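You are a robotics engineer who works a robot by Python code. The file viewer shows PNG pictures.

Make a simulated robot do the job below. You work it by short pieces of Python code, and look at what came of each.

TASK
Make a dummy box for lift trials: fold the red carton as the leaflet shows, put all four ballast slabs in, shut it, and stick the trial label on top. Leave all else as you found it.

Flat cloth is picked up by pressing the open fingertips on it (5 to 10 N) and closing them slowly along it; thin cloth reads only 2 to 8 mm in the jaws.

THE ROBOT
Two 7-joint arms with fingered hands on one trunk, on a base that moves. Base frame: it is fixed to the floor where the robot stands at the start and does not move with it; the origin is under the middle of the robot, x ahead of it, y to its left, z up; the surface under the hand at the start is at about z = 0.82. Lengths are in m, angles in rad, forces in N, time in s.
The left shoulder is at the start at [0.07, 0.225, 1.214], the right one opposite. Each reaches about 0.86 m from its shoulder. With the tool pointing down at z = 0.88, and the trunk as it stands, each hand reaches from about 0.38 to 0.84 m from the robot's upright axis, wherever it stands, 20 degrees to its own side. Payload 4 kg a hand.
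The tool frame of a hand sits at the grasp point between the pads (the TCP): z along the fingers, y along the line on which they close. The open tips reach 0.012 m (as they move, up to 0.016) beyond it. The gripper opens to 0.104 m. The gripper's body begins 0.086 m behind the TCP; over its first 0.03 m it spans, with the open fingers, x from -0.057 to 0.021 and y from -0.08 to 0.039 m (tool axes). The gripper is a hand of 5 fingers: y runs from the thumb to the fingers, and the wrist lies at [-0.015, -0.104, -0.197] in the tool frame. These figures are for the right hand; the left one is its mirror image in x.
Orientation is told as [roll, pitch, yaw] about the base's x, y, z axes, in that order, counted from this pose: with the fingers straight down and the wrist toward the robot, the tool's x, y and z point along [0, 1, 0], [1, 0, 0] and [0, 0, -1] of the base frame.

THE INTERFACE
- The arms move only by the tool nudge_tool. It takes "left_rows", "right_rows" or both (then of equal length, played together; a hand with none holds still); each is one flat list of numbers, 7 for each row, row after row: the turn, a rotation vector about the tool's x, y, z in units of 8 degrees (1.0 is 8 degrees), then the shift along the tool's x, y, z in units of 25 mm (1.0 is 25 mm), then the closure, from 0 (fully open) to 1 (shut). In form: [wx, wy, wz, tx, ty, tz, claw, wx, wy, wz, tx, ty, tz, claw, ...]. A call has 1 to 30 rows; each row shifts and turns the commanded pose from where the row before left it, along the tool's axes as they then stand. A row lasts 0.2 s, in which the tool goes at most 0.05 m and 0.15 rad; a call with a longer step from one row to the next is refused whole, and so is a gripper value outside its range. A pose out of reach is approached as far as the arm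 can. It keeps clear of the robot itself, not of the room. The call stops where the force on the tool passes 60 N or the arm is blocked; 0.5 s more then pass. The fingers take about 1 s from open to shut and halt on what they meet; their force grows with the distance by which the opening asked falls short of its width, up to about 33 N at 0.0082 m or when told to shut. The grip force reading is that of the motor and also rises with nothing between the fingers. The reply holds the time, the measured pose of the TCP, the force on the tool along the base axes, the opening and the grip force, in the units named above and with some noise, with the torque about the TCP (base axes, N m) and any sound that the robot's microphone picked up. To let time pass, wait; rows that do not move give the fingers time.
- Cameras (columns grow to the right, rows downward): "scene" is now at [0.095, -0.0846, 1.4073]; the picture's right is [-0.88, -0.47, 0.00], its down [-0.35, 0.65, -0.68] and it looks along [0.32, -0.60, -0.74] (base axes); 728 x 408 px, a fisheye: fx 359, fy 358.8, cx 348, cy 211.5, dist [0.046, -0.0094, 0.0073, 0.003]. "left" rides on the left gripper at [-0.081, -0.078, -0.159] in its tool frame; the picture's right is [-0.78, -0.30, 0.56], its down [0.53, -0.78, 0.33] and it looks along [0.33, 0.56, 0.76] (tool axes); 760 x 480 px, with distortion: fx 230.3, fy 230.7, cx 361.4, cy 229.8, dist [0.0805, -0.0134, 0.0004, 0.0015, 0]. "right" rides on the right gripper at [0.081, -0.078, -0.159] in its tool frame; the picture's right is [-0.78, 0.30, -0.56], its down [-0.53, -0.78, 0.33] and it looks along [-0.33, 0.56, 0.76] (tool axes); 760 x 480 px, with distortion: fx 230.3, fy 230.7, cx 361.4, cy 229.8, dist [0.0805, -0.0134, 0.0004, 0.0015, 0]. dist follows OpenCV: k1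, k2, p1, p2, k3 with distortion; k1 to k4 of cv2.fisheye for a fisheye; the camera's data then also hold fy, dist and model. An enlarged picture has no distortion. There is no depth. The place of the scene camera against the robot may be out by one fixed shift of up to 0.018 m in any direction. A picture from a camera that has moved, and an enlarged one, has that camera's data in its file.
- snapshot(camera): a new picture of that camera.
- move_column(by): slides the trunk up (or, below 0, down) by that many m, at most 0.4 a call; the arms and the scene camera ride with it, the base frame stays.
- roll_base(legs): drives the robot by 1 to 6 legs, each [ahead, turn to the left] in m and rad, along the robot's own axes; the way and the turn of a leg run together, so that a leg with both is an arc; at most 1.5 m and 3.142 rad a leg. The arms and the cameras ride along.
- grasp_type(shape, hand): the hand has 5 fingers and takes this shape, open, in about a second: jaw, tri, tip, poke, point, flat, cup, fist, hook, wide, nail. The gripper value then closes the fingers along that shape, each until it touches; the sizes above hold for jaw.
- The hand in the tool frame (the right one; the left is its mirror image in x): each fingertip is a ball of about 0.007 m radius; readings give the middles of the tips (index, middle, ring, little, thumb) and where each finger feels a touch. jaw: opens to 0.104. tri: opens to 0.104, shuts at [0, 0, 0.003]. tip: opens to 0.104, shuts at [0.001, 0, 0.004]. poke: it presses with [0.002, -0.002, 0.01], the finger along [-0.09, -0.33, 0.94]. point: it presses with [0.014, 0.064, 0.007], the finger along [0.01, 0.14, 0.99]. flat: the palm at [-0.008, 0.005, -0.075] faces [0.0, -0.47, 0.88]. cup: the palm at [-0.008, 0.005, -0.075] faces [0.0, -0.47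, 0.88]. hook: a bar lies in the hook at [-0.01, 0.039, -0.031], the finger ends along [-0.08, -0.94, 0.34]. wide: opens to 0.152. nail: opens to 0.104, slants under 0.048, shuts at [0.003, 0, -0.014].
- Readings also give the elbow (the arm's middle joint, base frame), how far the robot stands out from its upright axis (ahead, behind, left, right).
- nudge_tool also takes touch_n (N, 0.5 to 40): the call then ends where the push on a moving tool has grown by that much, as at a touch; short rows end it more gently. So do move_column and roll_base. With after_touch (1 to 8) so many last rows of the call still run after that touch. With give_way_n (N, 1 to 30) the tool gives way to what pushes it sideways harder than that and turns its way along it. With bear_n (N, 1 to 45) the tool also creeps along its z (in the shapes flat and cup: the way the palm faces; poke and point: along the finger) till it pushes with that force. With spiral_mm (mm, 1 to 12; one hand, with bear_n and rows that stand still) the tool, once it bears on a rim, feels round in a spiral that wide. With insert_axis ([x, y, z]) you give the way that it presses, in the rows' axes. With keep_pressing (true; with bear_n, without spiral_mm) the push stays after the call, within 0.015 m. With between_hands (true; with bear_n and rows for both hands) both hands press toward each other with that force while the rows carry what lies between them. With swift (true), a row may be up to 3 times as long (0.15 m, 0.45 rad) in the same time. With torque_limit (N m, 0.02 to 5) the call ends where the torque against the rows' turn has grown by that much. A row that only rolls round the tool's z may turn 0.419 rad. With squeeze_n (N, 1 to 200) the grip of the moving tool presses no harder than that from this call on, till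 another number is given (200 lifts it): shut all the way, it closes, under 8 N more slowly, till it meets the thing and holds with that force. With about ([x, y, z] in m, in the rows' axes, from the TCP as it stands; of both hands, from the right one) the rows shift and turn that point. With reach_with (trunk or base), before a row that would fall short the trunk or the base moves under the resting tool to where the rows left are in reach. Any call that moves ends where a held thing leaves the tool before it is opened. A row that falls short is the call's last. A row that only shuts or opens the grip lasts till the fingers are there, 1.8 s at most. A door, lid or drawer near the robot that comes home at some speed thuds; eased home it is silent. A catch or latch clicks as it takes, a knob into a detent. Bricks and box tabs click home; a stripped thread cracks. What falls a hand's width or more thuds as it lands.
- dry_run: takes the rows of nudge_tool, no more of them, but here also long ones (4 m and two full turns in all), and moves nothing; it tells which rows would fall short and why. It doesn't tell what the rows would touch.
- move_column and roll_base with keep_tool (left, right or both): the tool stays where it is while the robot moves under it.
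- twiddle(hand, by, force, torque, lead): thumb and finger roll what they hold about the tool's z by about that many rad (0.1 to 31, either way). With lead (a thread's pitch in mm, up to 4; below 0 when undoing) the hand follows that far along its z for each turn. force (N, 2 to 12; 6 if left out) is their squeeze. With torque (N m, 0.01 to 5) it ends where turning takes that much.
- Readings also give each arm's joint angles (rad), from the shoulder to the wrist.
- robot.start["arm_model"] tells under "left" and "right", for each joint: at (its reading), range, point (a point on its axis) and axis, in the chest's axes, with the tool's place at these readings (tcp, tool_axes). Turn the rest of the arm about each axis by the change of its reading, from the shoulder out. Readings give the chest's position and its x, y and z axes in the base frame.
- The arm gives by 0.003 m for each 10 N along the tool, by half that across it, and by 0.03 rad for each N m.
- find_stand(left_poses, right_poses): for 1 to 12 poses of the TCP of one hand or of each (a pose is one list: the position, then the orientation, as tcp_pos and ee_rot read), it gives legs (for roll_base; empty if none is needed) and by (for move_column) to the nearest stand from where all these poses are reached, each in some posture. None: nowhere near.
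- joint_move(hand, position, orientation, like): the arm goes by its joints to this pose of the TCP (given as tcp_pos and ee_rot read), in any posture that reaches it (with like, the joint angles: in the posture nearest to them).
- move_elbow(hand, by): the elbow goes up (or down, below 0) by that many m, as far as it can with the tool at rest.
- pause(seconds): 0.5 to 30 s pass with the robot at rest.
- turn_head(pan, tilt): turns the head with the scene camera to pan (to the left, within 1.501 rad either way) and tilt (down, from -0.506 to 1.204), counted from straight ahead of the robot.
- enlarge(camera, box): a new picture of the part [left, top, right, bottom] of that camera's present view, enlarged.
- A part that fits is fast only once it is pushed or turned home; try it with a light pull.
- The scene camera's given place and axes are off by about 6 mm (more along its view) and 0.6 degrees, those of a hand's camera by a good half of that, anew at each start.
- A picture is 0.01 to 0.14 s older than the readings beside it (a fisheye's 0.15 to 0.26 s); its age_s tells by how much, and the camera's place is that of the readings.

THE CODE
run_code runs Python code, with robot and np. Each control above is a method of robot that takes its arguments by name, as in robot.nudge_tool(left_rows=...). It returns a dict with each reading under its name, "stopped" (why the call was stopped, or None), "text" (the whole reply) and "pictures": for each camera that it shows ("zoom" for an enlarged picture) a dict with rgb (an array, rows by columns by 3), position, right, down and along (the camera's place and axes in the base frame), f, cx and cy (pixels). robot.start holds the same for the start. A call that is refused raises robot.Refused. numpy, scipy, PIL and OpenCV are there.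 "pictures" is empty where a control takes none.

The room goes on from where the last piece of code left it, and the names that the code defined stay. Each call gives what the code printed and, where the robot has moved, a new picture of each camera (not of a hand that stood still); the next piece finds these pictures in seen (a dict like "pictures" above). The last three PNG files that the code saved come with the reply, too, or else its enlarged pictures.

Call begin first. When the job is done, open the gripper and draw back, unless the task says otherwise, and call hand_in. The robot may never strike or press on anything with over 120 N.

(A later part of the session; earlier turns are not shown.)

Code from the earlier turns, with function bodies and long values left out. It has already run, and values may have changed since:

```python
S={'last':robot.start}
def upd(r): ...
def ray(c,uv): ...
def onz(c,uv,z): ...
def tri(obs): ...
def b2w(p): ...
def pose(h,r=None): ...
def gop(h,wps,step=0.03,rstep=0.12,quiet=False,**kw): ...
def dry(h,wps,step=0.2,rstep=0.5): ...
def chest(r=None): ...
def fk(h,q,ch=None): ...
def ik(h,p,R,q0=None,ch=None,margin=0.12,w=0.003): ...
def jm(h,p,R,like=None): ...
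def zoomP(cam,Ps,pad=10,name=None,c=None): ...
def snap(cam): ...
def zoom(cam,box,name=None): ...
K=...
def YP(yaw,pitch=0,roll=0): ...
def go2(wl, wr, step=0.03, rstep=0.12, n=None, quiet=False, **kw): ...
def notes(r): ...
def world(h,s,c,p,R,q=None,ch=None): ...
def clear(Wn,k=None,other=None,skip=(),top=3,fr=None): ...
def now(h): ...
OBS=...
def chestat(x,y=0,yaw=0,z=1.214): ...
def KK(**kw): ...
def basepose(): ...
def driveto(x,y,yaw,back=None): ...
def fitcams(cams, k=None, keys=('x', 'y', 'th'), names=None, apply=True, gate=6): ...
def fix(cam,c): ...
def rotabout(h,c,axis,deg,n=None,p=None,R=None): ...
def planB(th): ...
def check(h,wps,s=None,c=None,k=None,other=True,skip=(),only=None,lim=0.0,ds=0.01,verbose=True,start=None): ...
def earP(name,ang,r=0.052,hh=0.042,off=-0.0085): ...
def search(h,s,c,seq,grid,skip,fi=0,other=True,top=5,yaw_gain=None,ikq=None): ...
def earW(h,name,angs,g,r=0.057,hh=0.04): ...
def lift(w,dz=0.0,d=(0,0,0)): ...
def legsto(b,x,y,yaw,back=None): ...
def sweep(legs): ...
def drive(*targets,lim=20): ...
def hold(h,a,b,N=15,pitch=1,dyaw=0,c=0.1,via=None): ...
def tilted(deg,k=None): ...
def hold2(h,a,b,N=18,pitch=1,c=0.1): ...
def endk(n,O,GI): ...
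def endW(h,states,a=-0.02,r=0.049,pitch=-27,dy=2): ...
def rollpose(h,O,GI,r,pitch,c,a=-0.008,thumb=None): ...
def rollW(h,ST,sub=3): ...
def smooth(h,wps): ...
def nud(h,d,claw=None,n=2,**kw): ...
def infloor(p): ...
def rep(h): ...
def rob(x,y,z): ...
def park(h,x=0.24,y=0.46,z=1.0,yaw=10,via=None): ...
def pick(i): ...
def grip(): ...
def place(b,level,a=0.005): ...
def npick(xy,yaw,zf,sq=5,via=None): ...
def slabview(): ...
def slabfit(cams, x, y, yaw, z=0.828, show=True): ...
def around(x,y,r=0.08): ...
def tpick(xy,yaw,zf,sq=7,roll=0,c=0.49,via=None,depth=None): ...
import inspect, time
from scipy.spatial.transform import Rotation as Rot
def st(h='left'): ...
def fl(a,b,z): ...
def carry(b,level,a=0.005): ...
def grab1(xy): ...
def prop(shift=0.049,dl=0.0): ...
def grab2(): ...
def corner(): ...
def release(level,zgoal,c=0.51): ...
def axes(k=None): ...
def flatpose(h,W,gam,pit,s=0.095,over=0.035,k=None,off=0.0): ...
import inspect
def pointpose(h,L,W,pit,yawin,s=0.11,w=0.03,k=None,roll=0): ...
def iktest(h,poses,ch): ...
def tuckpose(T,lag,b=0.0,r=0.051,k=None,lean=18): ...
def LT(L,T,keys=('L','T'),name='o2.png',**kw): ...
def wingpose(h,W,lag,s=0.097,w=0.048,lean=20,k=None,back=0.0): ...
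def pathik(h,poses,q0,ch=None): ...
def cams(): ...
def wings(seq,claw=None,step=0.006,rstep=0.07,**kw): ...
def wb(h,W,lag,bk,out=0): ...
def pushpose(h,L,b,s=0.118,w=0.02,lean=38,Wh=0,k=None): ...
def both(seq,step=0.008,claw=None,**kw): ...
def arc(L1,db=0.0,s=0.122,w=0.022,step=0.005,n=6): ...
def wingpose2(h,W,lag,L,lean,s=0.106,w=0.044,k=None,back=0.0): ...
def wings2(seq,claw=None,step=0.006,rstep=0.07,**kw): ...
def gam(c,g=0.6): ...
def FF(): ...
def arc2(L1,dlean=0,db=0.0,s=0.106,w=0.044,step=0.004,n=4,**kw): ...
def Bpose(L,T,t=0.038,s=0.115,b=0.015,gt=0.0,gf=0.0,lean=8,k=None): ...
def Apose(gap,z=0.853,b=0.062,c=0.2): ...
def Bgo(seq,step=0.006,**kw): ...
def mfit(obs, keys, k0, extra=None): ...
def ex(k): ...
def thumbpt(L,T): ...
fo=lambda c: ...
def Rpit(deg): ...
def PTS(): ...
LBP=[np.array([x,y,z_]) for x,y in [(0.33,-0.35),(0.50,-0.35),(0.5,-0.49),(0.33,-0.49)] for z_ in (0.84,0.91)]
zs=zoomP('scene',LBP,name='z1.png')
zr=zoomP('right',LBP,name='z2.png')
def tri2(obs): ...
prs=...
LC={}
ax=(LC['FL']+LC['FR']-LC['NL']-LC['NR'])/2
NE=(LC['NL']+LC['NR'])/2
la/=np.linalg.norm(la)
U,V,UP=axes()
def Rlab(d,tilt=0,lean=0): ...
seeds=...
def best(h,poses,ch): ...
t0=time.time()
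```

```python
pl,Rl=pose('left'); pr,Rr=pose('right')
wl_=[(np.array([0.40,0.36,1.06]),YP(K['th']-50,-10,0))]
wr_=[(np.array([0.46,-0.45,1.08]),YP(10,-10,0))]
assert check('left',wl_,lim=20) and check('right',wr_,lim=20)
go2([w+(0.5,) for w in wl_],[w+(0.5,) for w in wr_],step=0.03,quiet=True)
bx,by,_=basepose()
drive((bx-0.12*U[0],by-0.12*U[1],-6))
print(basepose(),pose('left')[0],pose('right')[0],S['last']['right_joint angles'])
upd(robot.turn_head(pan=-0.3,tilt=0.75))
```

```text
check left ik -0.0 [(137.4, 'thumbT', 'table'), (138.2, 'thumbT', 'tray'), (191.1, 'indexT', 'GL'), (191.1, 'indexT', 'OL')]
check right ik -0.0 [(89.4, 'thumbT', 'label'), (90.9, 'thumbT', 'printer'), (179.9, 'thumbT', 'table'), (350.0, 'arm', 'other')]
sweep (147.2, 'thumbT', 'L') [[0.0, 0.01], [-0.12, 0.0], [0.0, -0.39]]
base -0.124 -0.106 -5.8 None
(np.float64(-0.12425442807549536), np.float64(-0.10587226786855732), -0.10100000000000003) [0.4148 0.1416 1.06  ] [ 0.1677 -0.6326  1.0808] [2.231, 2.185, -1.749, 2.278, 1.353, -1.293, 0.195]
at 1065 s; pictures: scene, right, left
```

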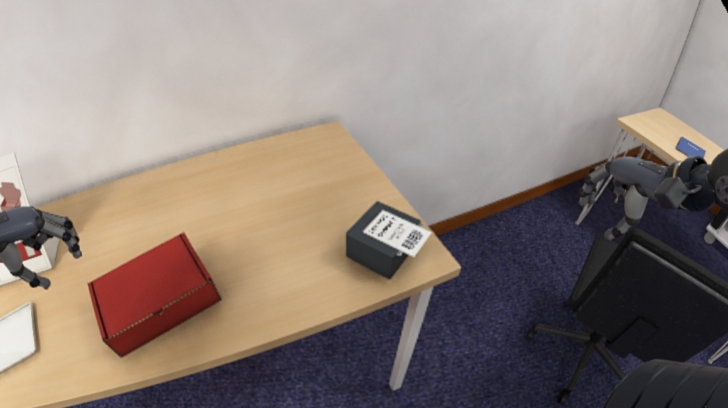

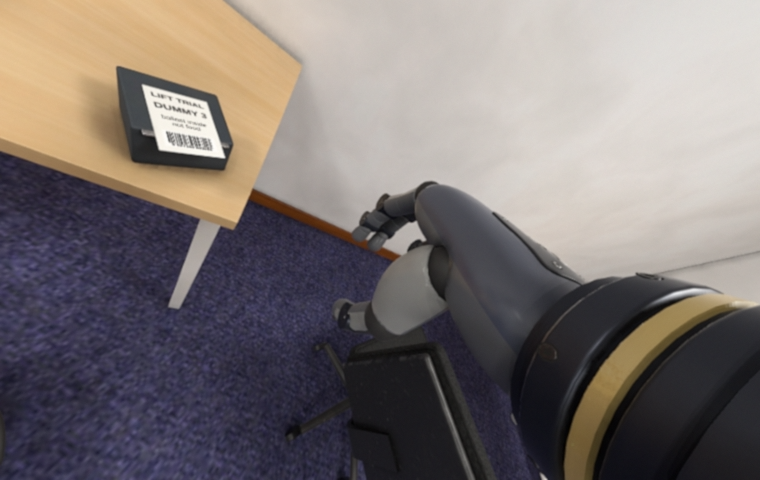

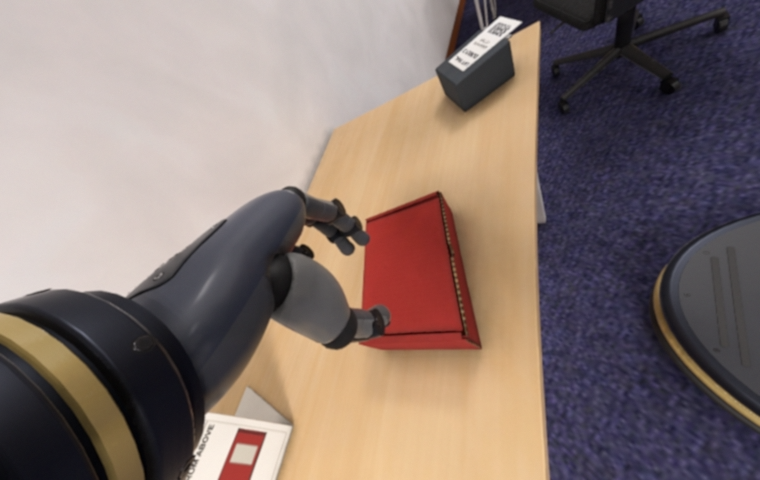

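```python
cs=snap('scene'); cr=snap('right')
for a,b in [((633,228),(432,344)),((573,303),(350,352))]:
    print(tri2([(cs,a),(cr,b)]))
LBP=[np.array([x,y,z_]) for x,y in [(0.34,-0.36),(0.50,-0.36),(0.5,-0.50),(0.34,-0.50)] for z_ in (0.86,0.91)]
zs=zoomP('scene',LBP,name='z1.png'); zr=zoomP('right',LBP,name='z2.png'); zl=zoomP('left',LBP,name='z3.png')
```

```text
(array([ 0.1722, -0.8945,  0.9417]), np.float64(2.027872354616814))
(array([ 0.2217, -1.0384,  0.4886]), np.float64(0.7586219900815022))
at 1065 s; pictures: z1.png, z2.png, z3.png
```

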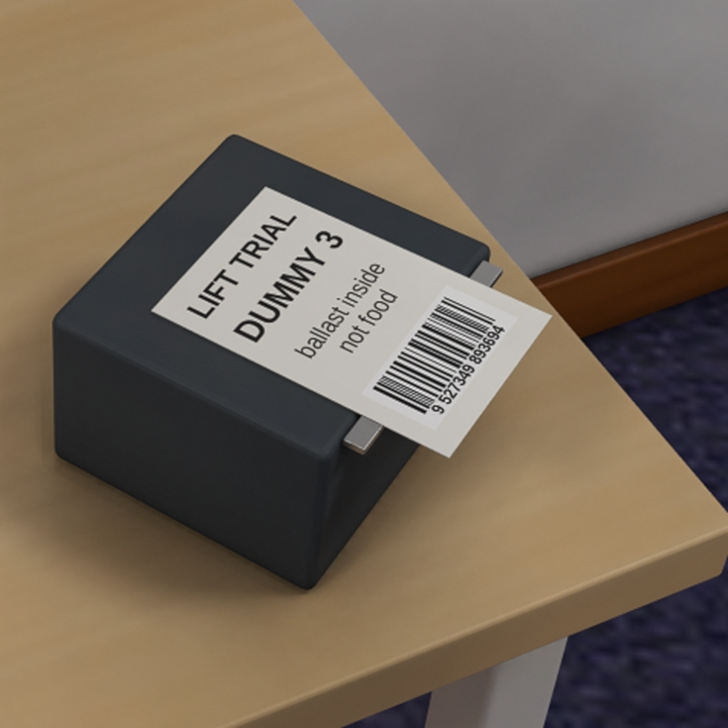

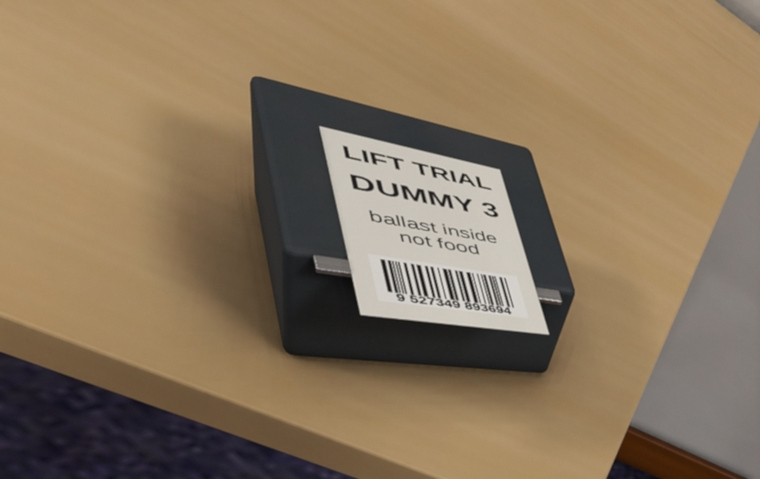

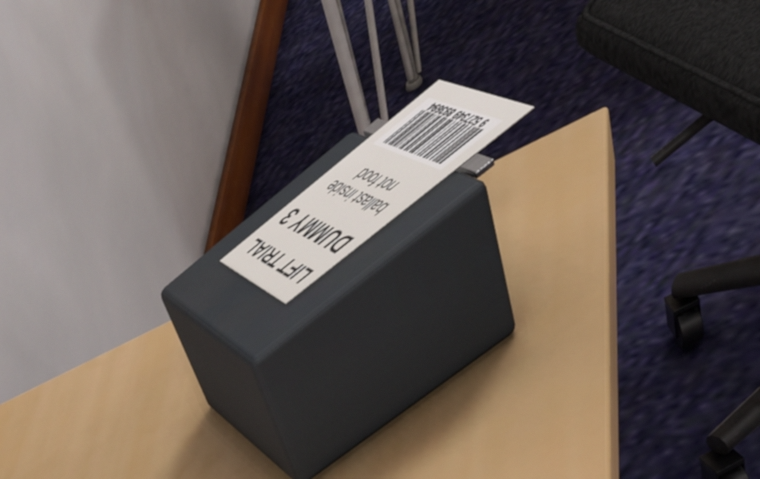

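```python
prs={'FL':((151,311),(319,126),(285,304)),'FR':((266,187),(500,169),(220,261)),'NR':((552,316),(549,334),(441,79)),'NL':((449,458),(360,315),(535,105))}
for n_,(a,b,c_) in prs.items():
    x,e=tri2([(zs,a),(zr,b),(zl,c_)]); LC[n_]=x; print(n_,x,round(e,1),tri2([(zs,a),(zr,b)])[0],tri2([(zl,c_),(zr,b)])[0])
ax=(LC['FL']+LC['FR']-LC['NL']-LC['NR'])/2; NE=(LC['NL']+LC['NR'])/2; la=ax.copy(); la[2]=0; la/=np.linalg.norm(la)
print(np.linalg.norm(ax),np.degrees(np.arctan2(la[1],la[0])),NE)
OBS['chair']=([0.1,-1.1,0.55],[0.25,0.21,0.41],0)
q=np.array(S['last']['right_joint angles'])
path=[(np.array([0.24,-0.56,1.06]),YP(10,-25,0)),(np.array([0.27,-0.54,1.02]),YP(20,-55,0)),(NE-la*0.10+UP*0.06,Rlab(la,8)),(NE-la*0.06,Rlab(la,0))]
from scipy.spatial.transform import Slerp
def dense(p0,R0,path,n=5):
    o=[]
    for p1,R1 in path:
        sl=Slerp([0,1],Rot.from_matrix([R0,R1]))
        for t in np.linspace(0,1,n+1)[1:]: o.append((p0+(p1-p0)*t,sl(t).as_matrix()))
        p0,R0=p1,R1
    return o
e,dq,mg,Q=pathik('right',dense(*pose('right'),path),q); print(e,dq,mg); print(Q[4::5].round(2))
dry('right',path)
```

```text
FL [ 0.4501 -0.3706  0.8937] 2.0 [ 0.4463 -0.371   0.8972] [ 0.4505 -0.3691  0.8935]
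FR [ 0.4902 -0.4353  0.8938] 2.0 [ 0.4859 -0.4351  0.8976] [ 0.4907 -0.4339  0.8936]
NR [ 0.393  -0.4951  0.8938] 1.6 [ 0.3903 -0.4946  0.897 ] [ 0.3933 -0.4941  0.8933]
NL [ 0.3528 -0.4306  0.894 ] 1.6 [ 0.3502 -0.4304  0.897 ] [ 0.353  -0.4294  0.8936]
0.11420260249048775 31.61404095159054 [ 0.3729 -0.4629  0.8939]
201.9596598568518 0.2992081012532082 0.12000000000000055
[[ 2.34  2.19 -2.08  2.27  1.49 -0.88 -0.16]
 [ 2.51  2.45 -2.45  2.05  2.26 -0.61 -1.29]
 [ 2.5   2.45 -2.45  1.87  2.62 -0.92 -1.64]
 [ 2.49  2.45 -2.45  1.87  2.55 -0.92 -1.61]]
right hand would fall short: row 4, 5, 6 (row 4: joint 2, 3 at its end (1 is at the shoulder); short by 0.012 m and 0.087 rad; another posture of the arm reaches the last pose; with reach_with the robot looks for a place from which the rows are in reach)
right fingertips at the last pose, as now bent (base frame): [[0.215, -0.513, 0.928], [0.217, -0.531, 0.929], [0.161, -0.555, 0.889], [0.157, -0.567, 0.888], [0.215, -0.522, 0.863]]
at 1065 s; pictures: scene
```

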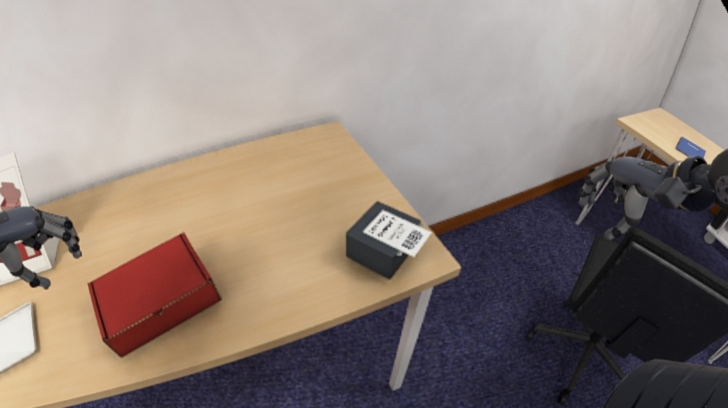

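```python
NE=np.array([0.372,-0.463,0.895])
P1=np.array([0.29,-0.51,1.06]); R1=Rlab(la,12)
qt,e1,e2=ik('right',P1,R1,q0=np.array([0.4,1.0,-0.9,1.6,0.7,1.0,0.4])); print(qt.round(2),e1,e2)
q0=np.array(S['last']['right_joint angles'])
for t in np.linspace(0,1,7):
    q=q0+(qt-q0)*t; o=fk('right',q); print(round(t,2),np.round(o[0],3),clear(world('right','tri',0.5,o[0],o[1],q),K,top=2))
```

```text
[ 0.29  1.63 -1.09  1.85  1.05  1.26  0.25] 3.989776072797944e-05 0.00023755901666962028
0.0 [ 0.167 -0.632  1.082] [(263.6, 'little', 'chair'), (286.8, 'indexT', 'label')]
0.17 [ 0.221 -0.655  1.102] [(261.2, 'middleT', 'chair'), (286.8, 'indexT', 'label')]
0.33 [ 0.276 -0.652  1.115] [(265.2, 'thumbT', 'chair'), (276.1, 'indexT', 'label')]
0.5 [ 0.322 -0.624  1.113] [(241.1, 'thumbT', 'label'), (255.8, 'thumbT', 'printer')]
0.67 [ 0.343 -0.58   1.099] [(195.0, 'thumbT', 'label'), (208.4, 'thumbT', 'printer')]
0.83 [ 0.333 -0.537  1.079] [(156.6, 'thumbT', 'label'), (173.4, 'thumbT', 'printer')]
1.0 [ 0.29 -0.51  1.06] [(146.9, 'thumbT', 'label'), (168.2, 'thumbT', 'printer')]
at 1065 s; pictures: none, as the robot has not moved
```

```python
jm('right',P1,R1,like=[float(x) for x in qt])
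print(S['last']['right_joint angles'],S['last']['right_elbow'])
print(clear(now('left'),K,top=3))
upd(robot.move_column(by=-0.07))
print(pose('left')[0],pose('right')[0],chest()[0])
path=[(NE-la*0.07+UP*0.04,Rlab(la,4)),(NE-la*0.055,Rlab(la,0))]
OBS['printer']=([0.447,-0.417,0.857],[0.056,0.058,0.037],31.6); OBS['label']=([0.4205,-0.433,0.895],[0.057,0.038,0.001],31.6)
print(check('right',path+[(NE+la*0.007,Rlab(la,0))],s='tri',c=0.7,lim=3))
dry('right',path+[(NE+la*0.007,Rlab(la,0))])
```

```text
Traceback (most recent call last):
  File "code204", line 1, in <module>
    jm('right',P1,R1,like=[float(x) for x in qt])
    ~~^^^^^^^^^^^^^^^^^^^^^^^^^^^^^^^^^^^^^^^^^^^
  File "code13", line 17, in jm
    r=upd(robot.joint_move(hand=h,position=[float(x) for x in w2b(p)],orientation=[float(x) for x in R2rpy(WR@R)],**kw)); brief(r,(h,)); print(r[h+'_joint angles']); return r
          ~~~~~~~~~~~~~~~~^^^^^^^^^^^^^^^^^^^^^^^^^^^^^^^^^^^^^^^^^^^^^^^^^^^^^^^^^^^^^^^^^^^^^^^^^^^^^^^^^^^^^^^^^^^^^
Refused: it found no way there; nothing moved
at 1065 s; pictures: scene
```

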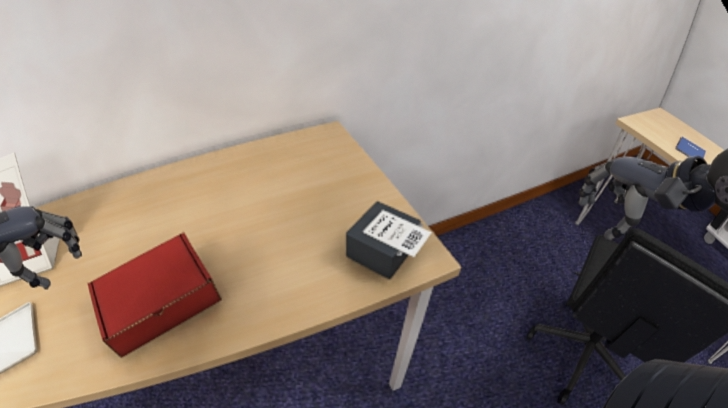

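```python
w=[(np.array([0.32,-0.52,1.06]),YP(5,-30,0))]
assert check('right',w,lim=30)
gop('right',[x+(0.6,) for x in w])
print(S['last']['right_joint angles'],b2w(np.array(S['last']['right_elbow'])))
r=upd(robot.move_elbow(hand='right',by=-0.3)); print(r['stopped'])
print(S['last']['right_joint angles'],b2w(np.array(S['last']['right_elbow'])))
path=[(np.array([0.31,-0.51,1.03]),YP(20,-60,0)),(NE-la*0.08+UP*0.10,Rlab(la,8)),(NE-la*0.06,Rlab(la,0))]
e,dq,mg,Q=pathik('right',dense(*pose('right'),path),np.array(S['last']['right_joint angles'])); print(e,dq,mg); print(Q[4::5].round(2))
dry('right',path)
```

```text
check right ik -0.0 [(157.6, 'thumbT', 'label'), (173.4, 'indexT', 'printer'), (218.6, 'thumbT', 'table'), (253.0, 'arm', 'chair')]
  right [ 0.3192 -0.5191  1.0617] rpy [  0.1 -30.2   5. ] F [-0.1 -0.4  0.3] w 0.0418 tri touch None
[2.243, 1.859, -2.26, 2.29, 0.89, -0.569, 0.571] [-0.1643 -0.65    1.1589]
None
[2.707, 2.056, -2.55, 2.288, 0.993, -0.794, 0.309] [-0.1514 -0.6246  1.0738]
0.12324058313019659 0.3236231504676487 0.12000000715910764
[[ 1.91  1.83 -2.45  2.06  1.02  0.57  0.18]
 [ 1.41  1.35 -2.44  1.65  1.18  1.53  0.12]
 [ 0.92  0.96 -2.21  1.17  1.34  1.89  0.13]]
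every row is in reach
right fingertips at the last pose, as now bent (base frame): [[0.213, -0.513, 0.923], [0.216, -0.531, 0.923], [0.159, -0.555, 0.888], [0.155, -0.568, 0.887], [0.214, -0.522, 0.866]]
at 1068 s; pictures: scene, right
```

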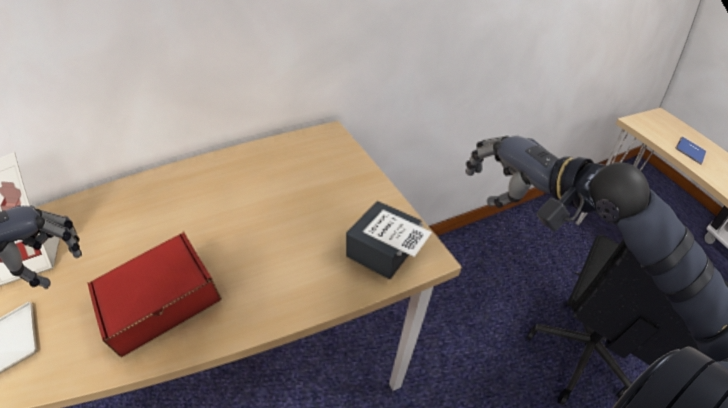

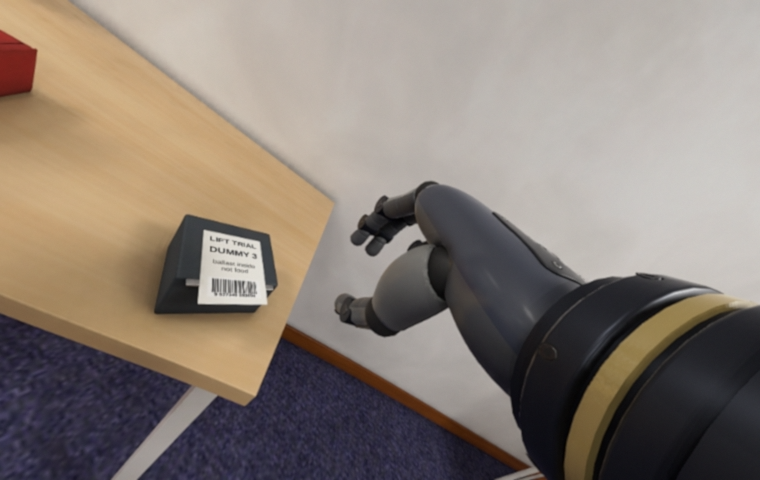

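```python
OBS['printer']=([0.447,-0.417,0.857],[0.056,0.058,0.037],31.6); OBS['label']=([0.4205,-0.433,0.895],[0.057,0.038,0.001],31.6)
path=[(np.array([0.31,-0.51,1.04]),YP(20,-60,0)),(NE-la*0.08+UP*0.13,Rlab(la,8))]
assert check('right',path,s='tri',c=0.6,lim=20)
gop('right',[x+(0.6,) for x in path])
upd(robot.move_column(by=-0.07))
print(S['last']['right_joint angles'],pose('left')[0],pose('right')[0],chest()[0])
path=[(NE-la*0.055+UP*0.0,Rlab(la,0))]
print(check('right',path+[(NE+la*0.007,Rlab(la,0))],s='tri',c=0.65,lim=3))
dry('right',path+[(NE+la*0.007,Rlab(la,0))])
```

```text
check right ik -42.2 [(122.1, 'thumbT', 'label'), (145.5, 'thumbT', 'printer'), (169.6, 'thumb', 'table'), (209.9, 'arm', 'chair')]
Traceback (most recent call last):
  File "code206", line 3, in <module>
    assert check('right',path,s='tri',c=0.6,lim=20)
           ~~~~~^^^^^^^^^^^^^^^^^^^^^^^^^^^^^^^^^^^
AssertionError
at 1068 s; pictures: none, as the robot has not moved
```

```python
path=[(np.array([0.31,-0.51,1.03]),YP(20,-60,0)),(NE-la*0.08+UP*0.10,Rlab(la,8))]
dry('right',path)
gop('right',[x+(0.6,) for x in path])
print(S['last']['right_joint angles'],b2w(np.array(S['last']['right_elbow'])))
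```

```text
every row is in reach
right fingertips at the last pose, as now bent (base frame): [[0.197, -0.515, 1.022], [0.2, -0.533, 1.022], [0.138, -0.558, 0.996], [0.135, -0.571, 0.996], [0.19, -0.526, 0.966]]
  right [ 0.3027 -0.5045  0.9953] rpy [ -0.5 -82.2  32.3] F [-0.1 -0.7 -0.5] w 0.0418 tri touch None
[1.222, 1.384, -2.203, 1.648, 1.122, 1.484, 0.147] [-0.0409 -0.6624  1.1739]
at 1070 s; pictures: scene, right
```

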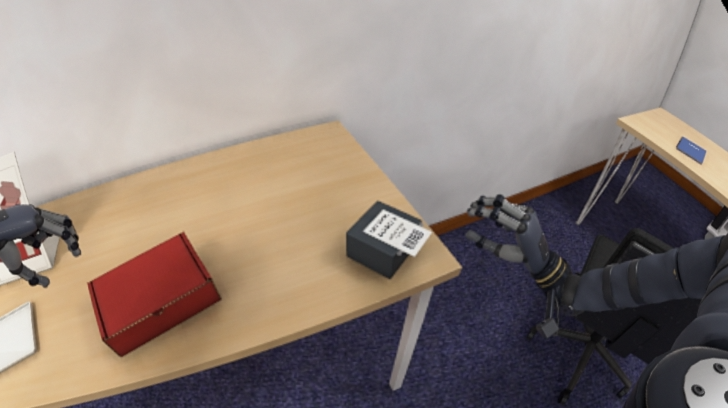

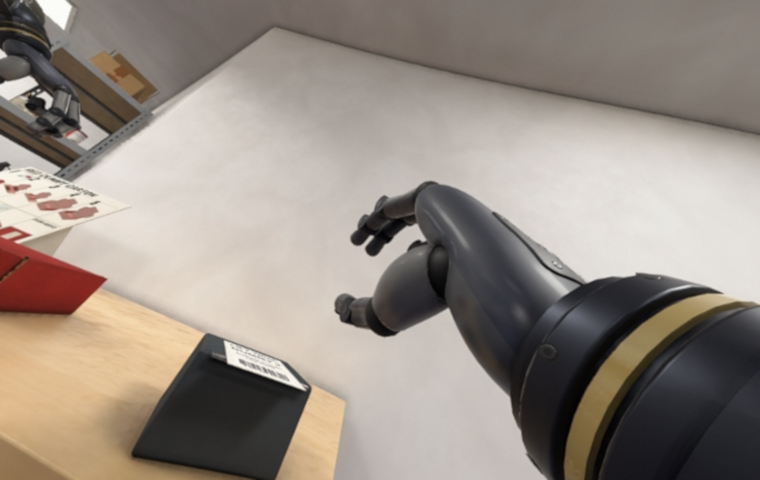

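```python
r=upd(robot.move_elbow(hand='right',by=-0.10)); print(S['last']['right_joint angles'],b2w(np.array(S['last']['right_elbow'])))
LB2=[NE+la*a+np.array([-la[1],la[0],0])*b+UP*z_ for a in (-0.005,0.12) for b in (-0.06,0.06) for z_ in (-0.02,0.02)]
zA=zoomP('right',LB2,name='z1.png')
upd(robot.move_column(by=-0.07))
print(S['last']['right_joint angles'],pose('left')[0],pose('right')[0],chest()[0])
zB=zoomP('right',LB2,name='z2.png')
zS=zoomP('scene',LB2,name='z3.png')
```

```text
[-0.358, 1.147, -0.197, 1.648, 0.592, 1.107, 0.478] [-0.1355 -0.6282  1.0786]
[-0.358, 1.145, -0.194, 1.648, 0.59, 1.105, 0.48] [0.4161 0.1412 0.9914] [ 0.303  -0.5053  0.9255] [-0.1206 -0.1036  1.1438]
at 1075 s; pictures: scene, right, left, z1.png, z2.png, z3.png
```

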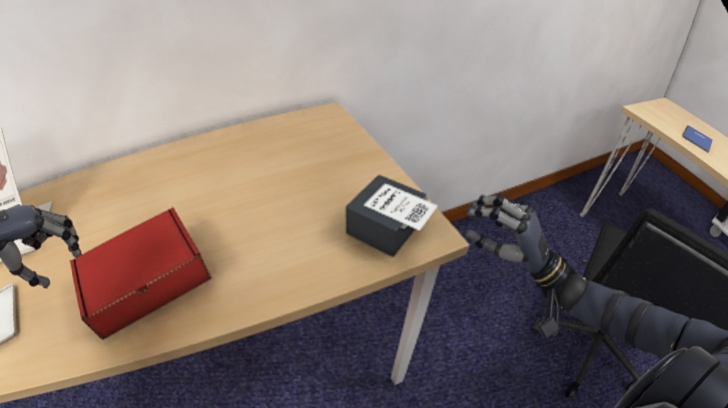

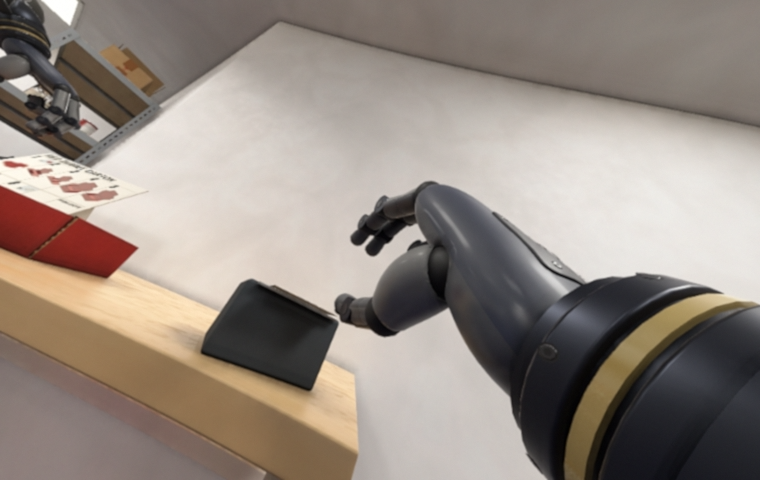

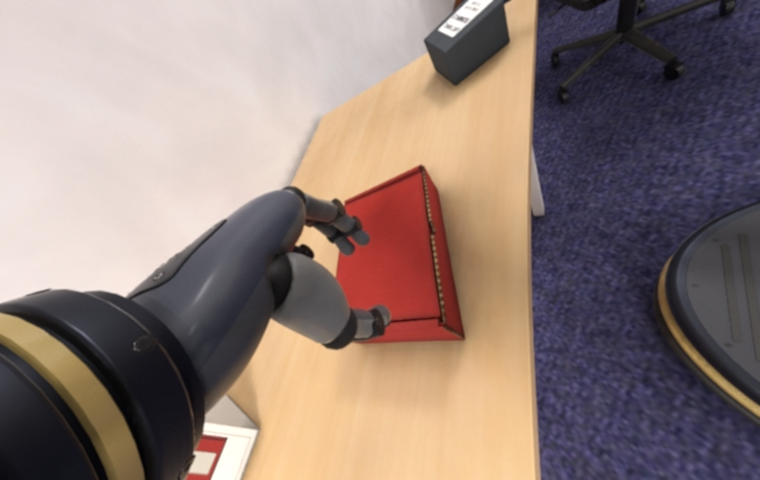

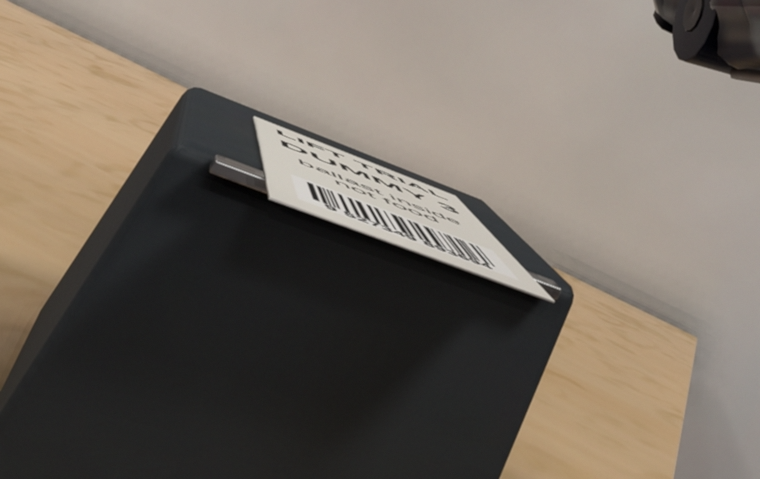

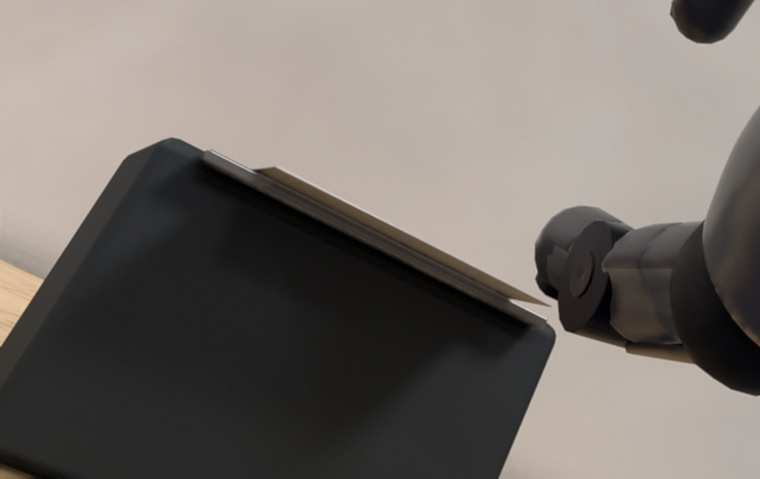

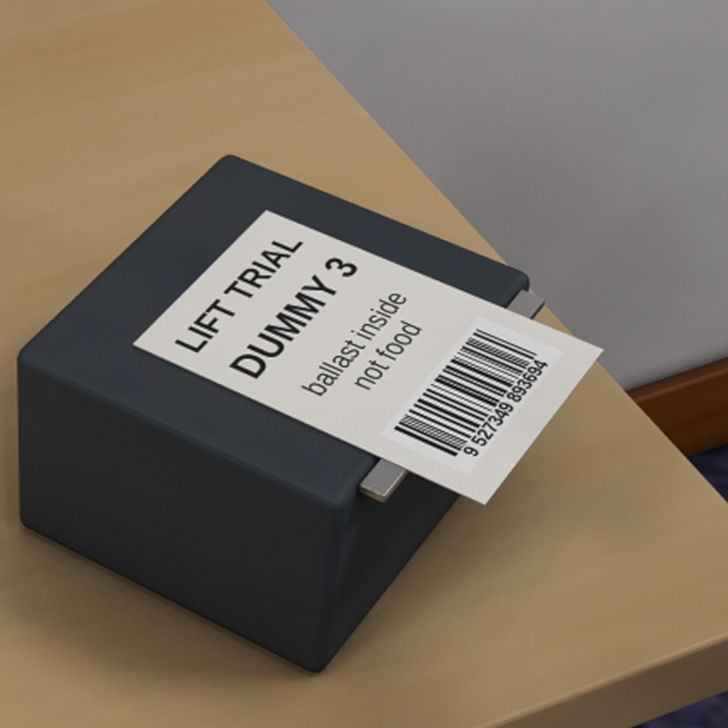

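```python
def rayof(c,uv):
    d=np.array(ray(c,uv)); return d
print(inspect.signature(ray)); print(ray(zA,(269,199)))
def tri3(obs):
    A=np.zeros((3,3)); b=np.zeros(3); Ls=[]
    for c,uv in obs:
        r_=ray(c,uv)
        if isinstance(r_,tuple): p0,d=np.array(r_[0]),np.array(r_[1])
        else: p0,d=np.array(c['position']),np.array(r_)
        d=d/np.linalg.norm(d); M=np.eye(3)-np.outer(d,d); A+=M; b+=M@p0; Ls.append((M,p0))
    x=np.linalg.solve(A,b); return x,[round(np.linalg.norm(M@(x-p))*1000,1) for M,p in Ls]
NLp=tri3([(zA,(269,199)),(zB,(275,167)),(zS,(485,505))]); NRp=tri3([(zA,(556,302)),(zB,(551,306)),(zS,(603,350))])
print(NLp,NRp)
print(tri3([(zA,(269,199)),(zB,(275,167)),(zr,(360,315))]),tri3([(zA,(556,302)),(zB,(551,306)),(zr,(549,334))]))
print(tri3([(zA,(211,160)),(zB,(206,152)),(zS,(385,497))]))
print(zB['position'])
```

```text
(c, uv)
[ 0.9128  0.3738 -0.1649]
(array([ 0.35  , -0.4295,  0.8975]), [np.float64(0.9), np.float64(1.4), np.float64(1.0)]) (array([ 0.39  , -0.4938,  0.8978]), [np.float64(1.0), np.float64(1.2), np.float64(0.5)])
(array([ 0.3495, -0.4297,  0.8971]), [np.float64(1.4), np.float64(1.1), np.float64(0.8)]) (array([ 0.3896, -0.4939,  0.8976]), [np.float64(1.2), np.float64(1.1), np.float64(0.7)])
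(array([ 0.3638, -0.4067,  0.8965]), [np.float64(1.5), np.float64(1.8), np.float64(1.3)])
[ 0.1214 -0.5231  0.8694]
at 1075 s; pictures: none, as the robot has not moved
```

```python
NE=np.array([0.370,-0.4617,0.8975]); la=np.array([np.cos(np.radians(31.8)),np.sin(np.radians(31.8)),0])
OBS['printer']=([*(NE[:2]+la[:2]*(0.0305+0.056)),0.858],[0.056,0.058,0.039],31.8); OBS['label']=([*(NE[:2]+la[:2]*0.057),0.8975],[0.057,0.038,0.0005],31.8)
RP=Rlab(la,0)
path=[(NE-la*0.04+UP*0.001,RP),(NE+la*0.007+UP*0.001,RP)]
print(check('right',path,s='tri',c=0.72,lim=3))
gop('right',[path[0]+(0.72,)],step=0.015)
gop('right',[path[1]+(0.72,)],step=0.008,touch_n=2.5)
print(pose('right')[0]-path[1][0], S['last']['right_joint angles'])
z1=zoom('right',[280,200,440,340],name='z1.png'); zS=zoomP('scene',LB2,name='z3.png')
```

```text
check right ik -0.0 [(13.3, 'thumbT', 'label'), (13.3, 'thumbT', 'printer'), (30.0, 'thenar', 'table'), (221.1, 'arm', 'chair')]
True
  right [ 0.3357 -0.4816  0.897 ] rpy [-156.6  -90.  -171.6] F [-0.5 -0.1  0.4] w 0.0304 tri touch None
  right [ 0.3762 -0.4596  0.8992] rpy [ 160.1  -90.  -128.2] F [ 0.1 -0.1 -0.2] w 0.0304 tri touch None
[ 0.0003 -0.0016  0.0007] [0.056, 0.836, -0.419, 1.403, 0.403, 1.117, 0.525]
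at 1079 s; pictures: scene, right, z1.png, z3.png
```

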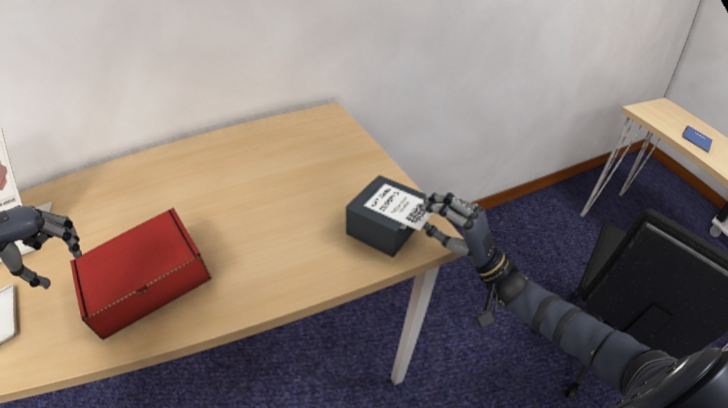

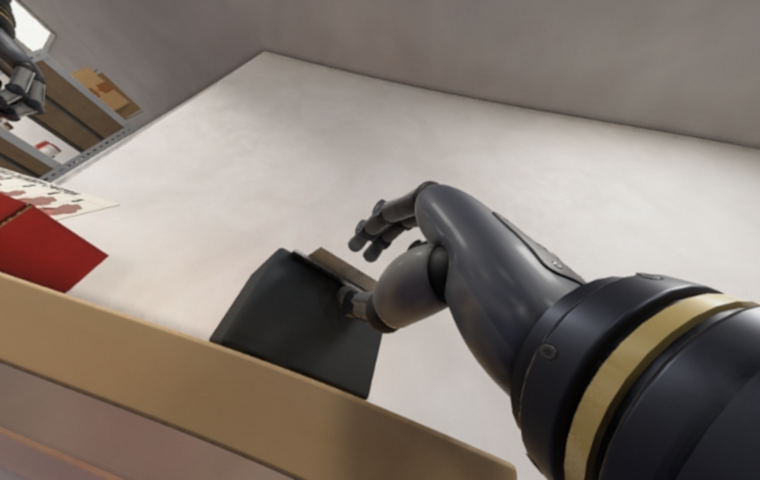

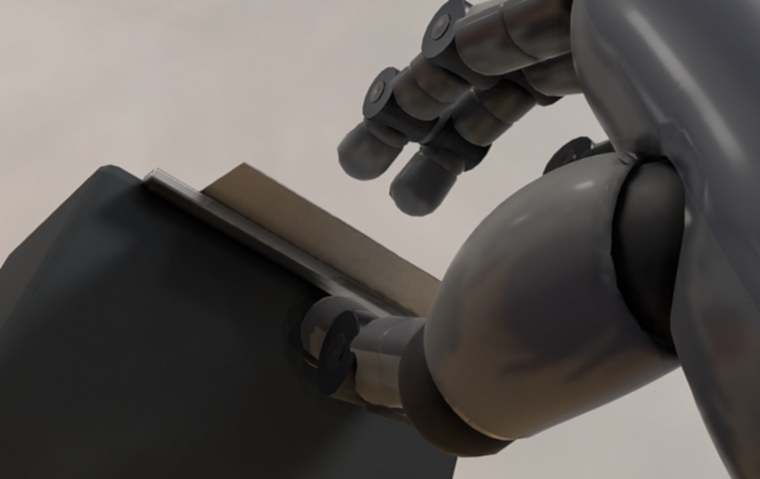

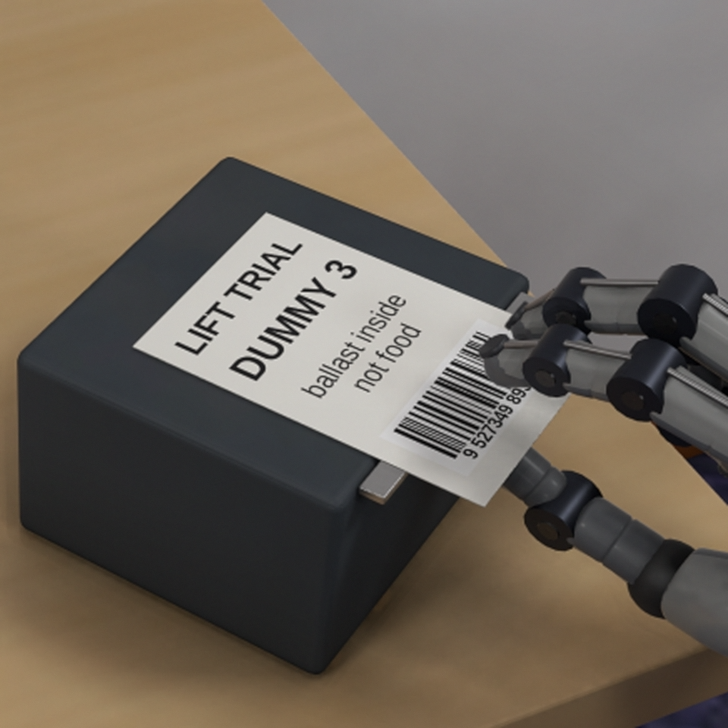

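```python
p,R=pose('right')
gop('right',[(p,R,c) for c in (0.8,0.86,0.91,0.95,1.0,1.0,1.0)],squeeze_n=10)
notes(S['last']); st('right'); print(S['last']['right_fingertips'])
z1=zoom('right',[280,200,440,340],name='z1.png'); zS=zoomP('scene',LB2,name='z3.png')
```

```text
right [ 0.3763 -0.4597  0.8993] rpy [-51.9 -90.   83.8] F [-0.3 -0.1 -0.3] w 0.0002 tri touch [[0.0081, 0.0, 0.0027], [-0.0078, 0.0003, 0.0033], None, None, [-0.0001, 0.0004, 0.002]]
right [ 0.3763 -0.4597  0.8993] w 0.0002 gf 9.7 F [-0.3, 0.0, -0.3] touch [[0.0081, 0.0, 0.0027], [-0.0078, 0.0003, 0.0033], None, None, [-0.0001, 0.0004, 0.002]]
[[0.0079, 0.0051, 0.0043], [-0.0074, 0.0056, 0.0031], [-0.0247, -0.0069, -0.063], [-0.0361, -0.0084, -0.0681], [0.0008, -0.0055, 0.002]]
at 1083 s; pictures: scene, right, z1.png, z3.png
```

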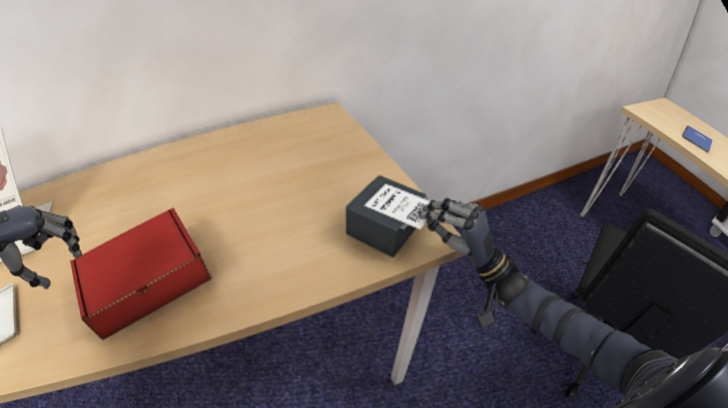

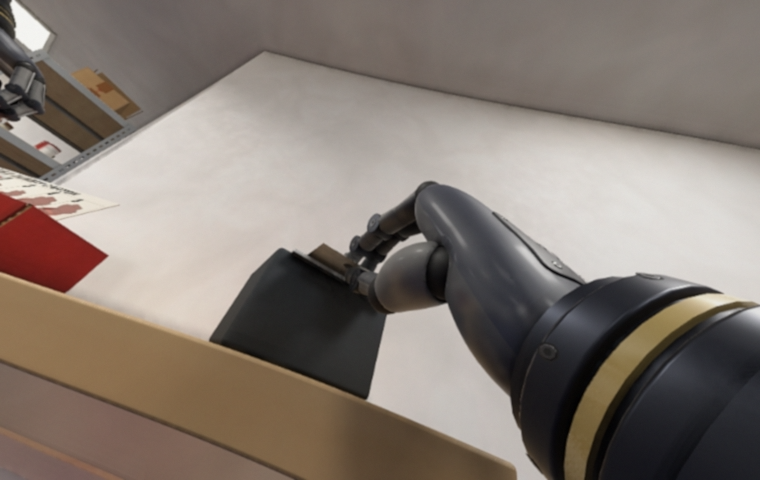

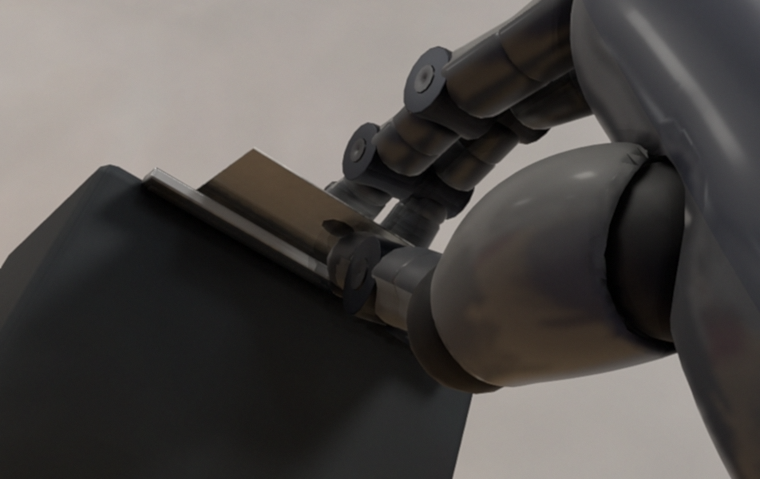

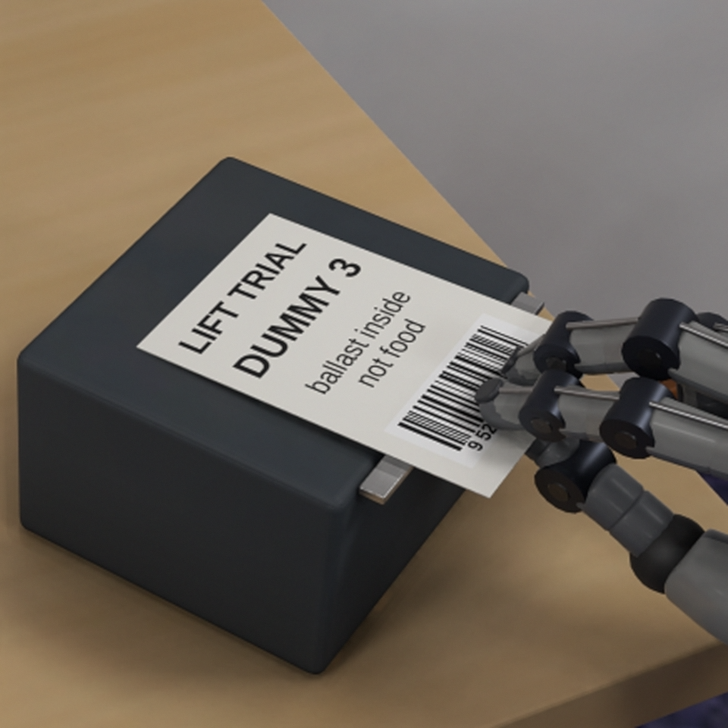

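```python
nud('right',UP*0.015-la*0.004,n=5)
notes(S['last']); st('right')
z1=zoom('right',[240,180,440,340],name='z1.png'); zS=zoomP('scene',LB2,name='z3.png')
```

```text
right [ 0.3717 -0.4613  0.9147] w 0.0002 gf 10.1 F [-0.6, -0.1, 0.1] touch [[0.0082, 0.0002, 0.003], [-0.0082, 0.0007, 0.0032], None, None, [0.0002, 0.0009, 0.003]]
at 1084 s; pictures: scene, right, z1.png, z3.png
```

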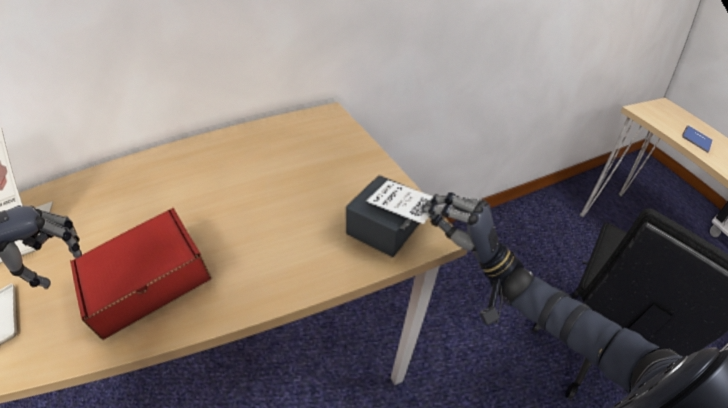

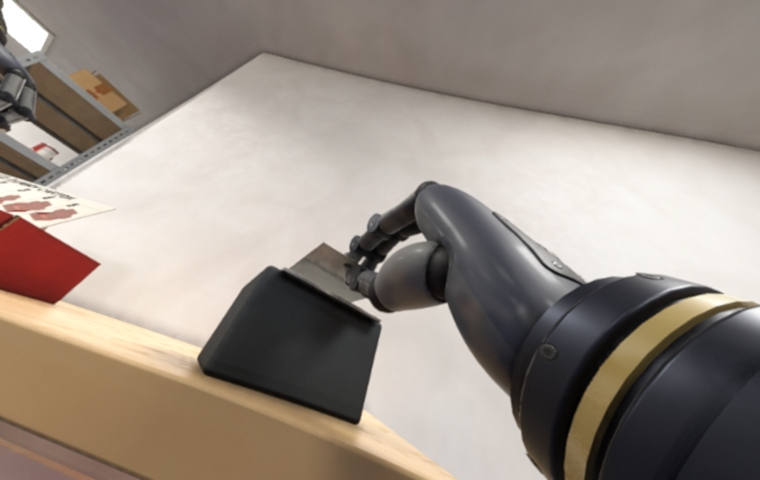

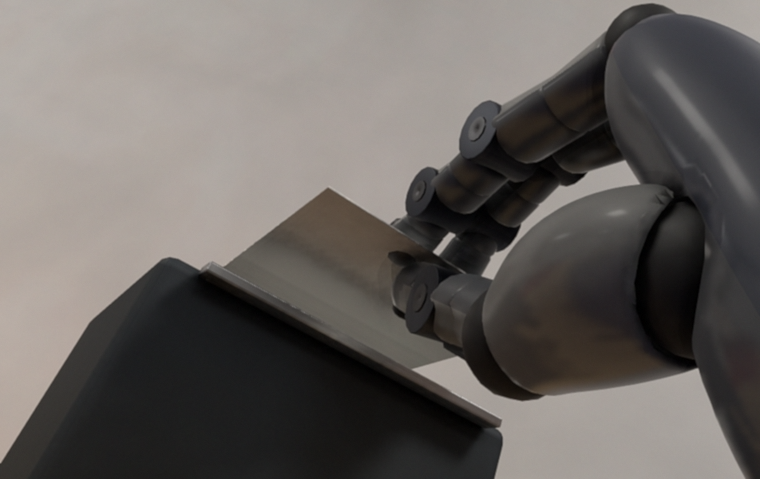

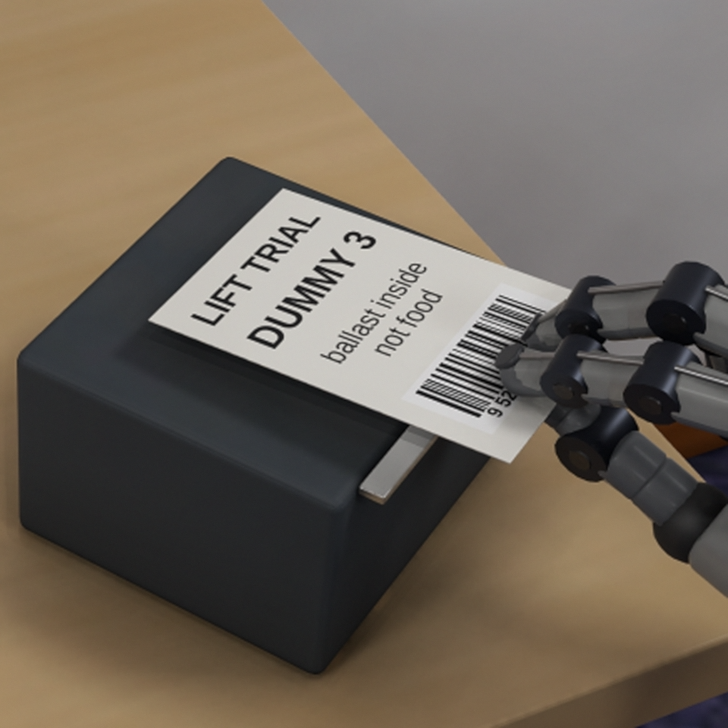

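```python
p,R=pose('right')
gop('right',[(p+UP*0.04-la*0.01,R,None),(np.array([0.36,-0.43,1.0]),Rlab(np.array([np.cos(0.3),np.sin(0.3),0]),8),None)],step=0.015,rstep=0.08)
wl_=[(np.array([0.44,0.20,1.0]),YP(K['th']-60,-15,0))]
assert check('left',wl_,lim=20); gop('left',[w+(0.8,) for w in wl_])
upd(robot.turn_head(pan=0.0,tilt=0.7))
r=upd(robot.roll_base(legs=[[0.0,0.29]])); print(r['stopped'],basepose()); st('right'); st('left')
```

```text
right [ 0.3614 -0.4299  1.0011] rpy [  0.9 -82.3  16.4] F [-0.5  0.4  1.3] w 0.0002 tri touch [[0.0084, -0.0005, 0.0031], [-0.0081, -0.0002, 0.0028], None, None, [0.0004, 0.0001, 0.0036]]
check left ik -0.0 [(79.6, 'thumbT', 'L'), (79.6, 'thumbT', 'WL'), (81.3, 'thumbT', 'T'), (83.7, 'thumbT', 'GL')]
  left [0.4402 0.201  1.0012] rpy [ -0.1 -15.  -43.5] F [0.3 0.5 0.3] w 0.0211 tri touch None
None (np.float64(-0.1185602826505406), np.float64(-0.1004292257155452), 0.18799999999999997)
right [ 0.4332 -0.2801  0.9998] w 0.0002 gf 9.4 F [-0.1, 0.1, -0.5] touch [[0.0096, 0.0014, 0.0028], [-0.0075, 0.0, 0.0033], None, None, [0.0003, -0.0001, 0.0028]]
left [0.3309 0.3472 1.0005] w 0.0216 gf 0.1 F [0.0, 0.5, -0.5] touch None
at 1090 s; pictures: scene, right, left
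```

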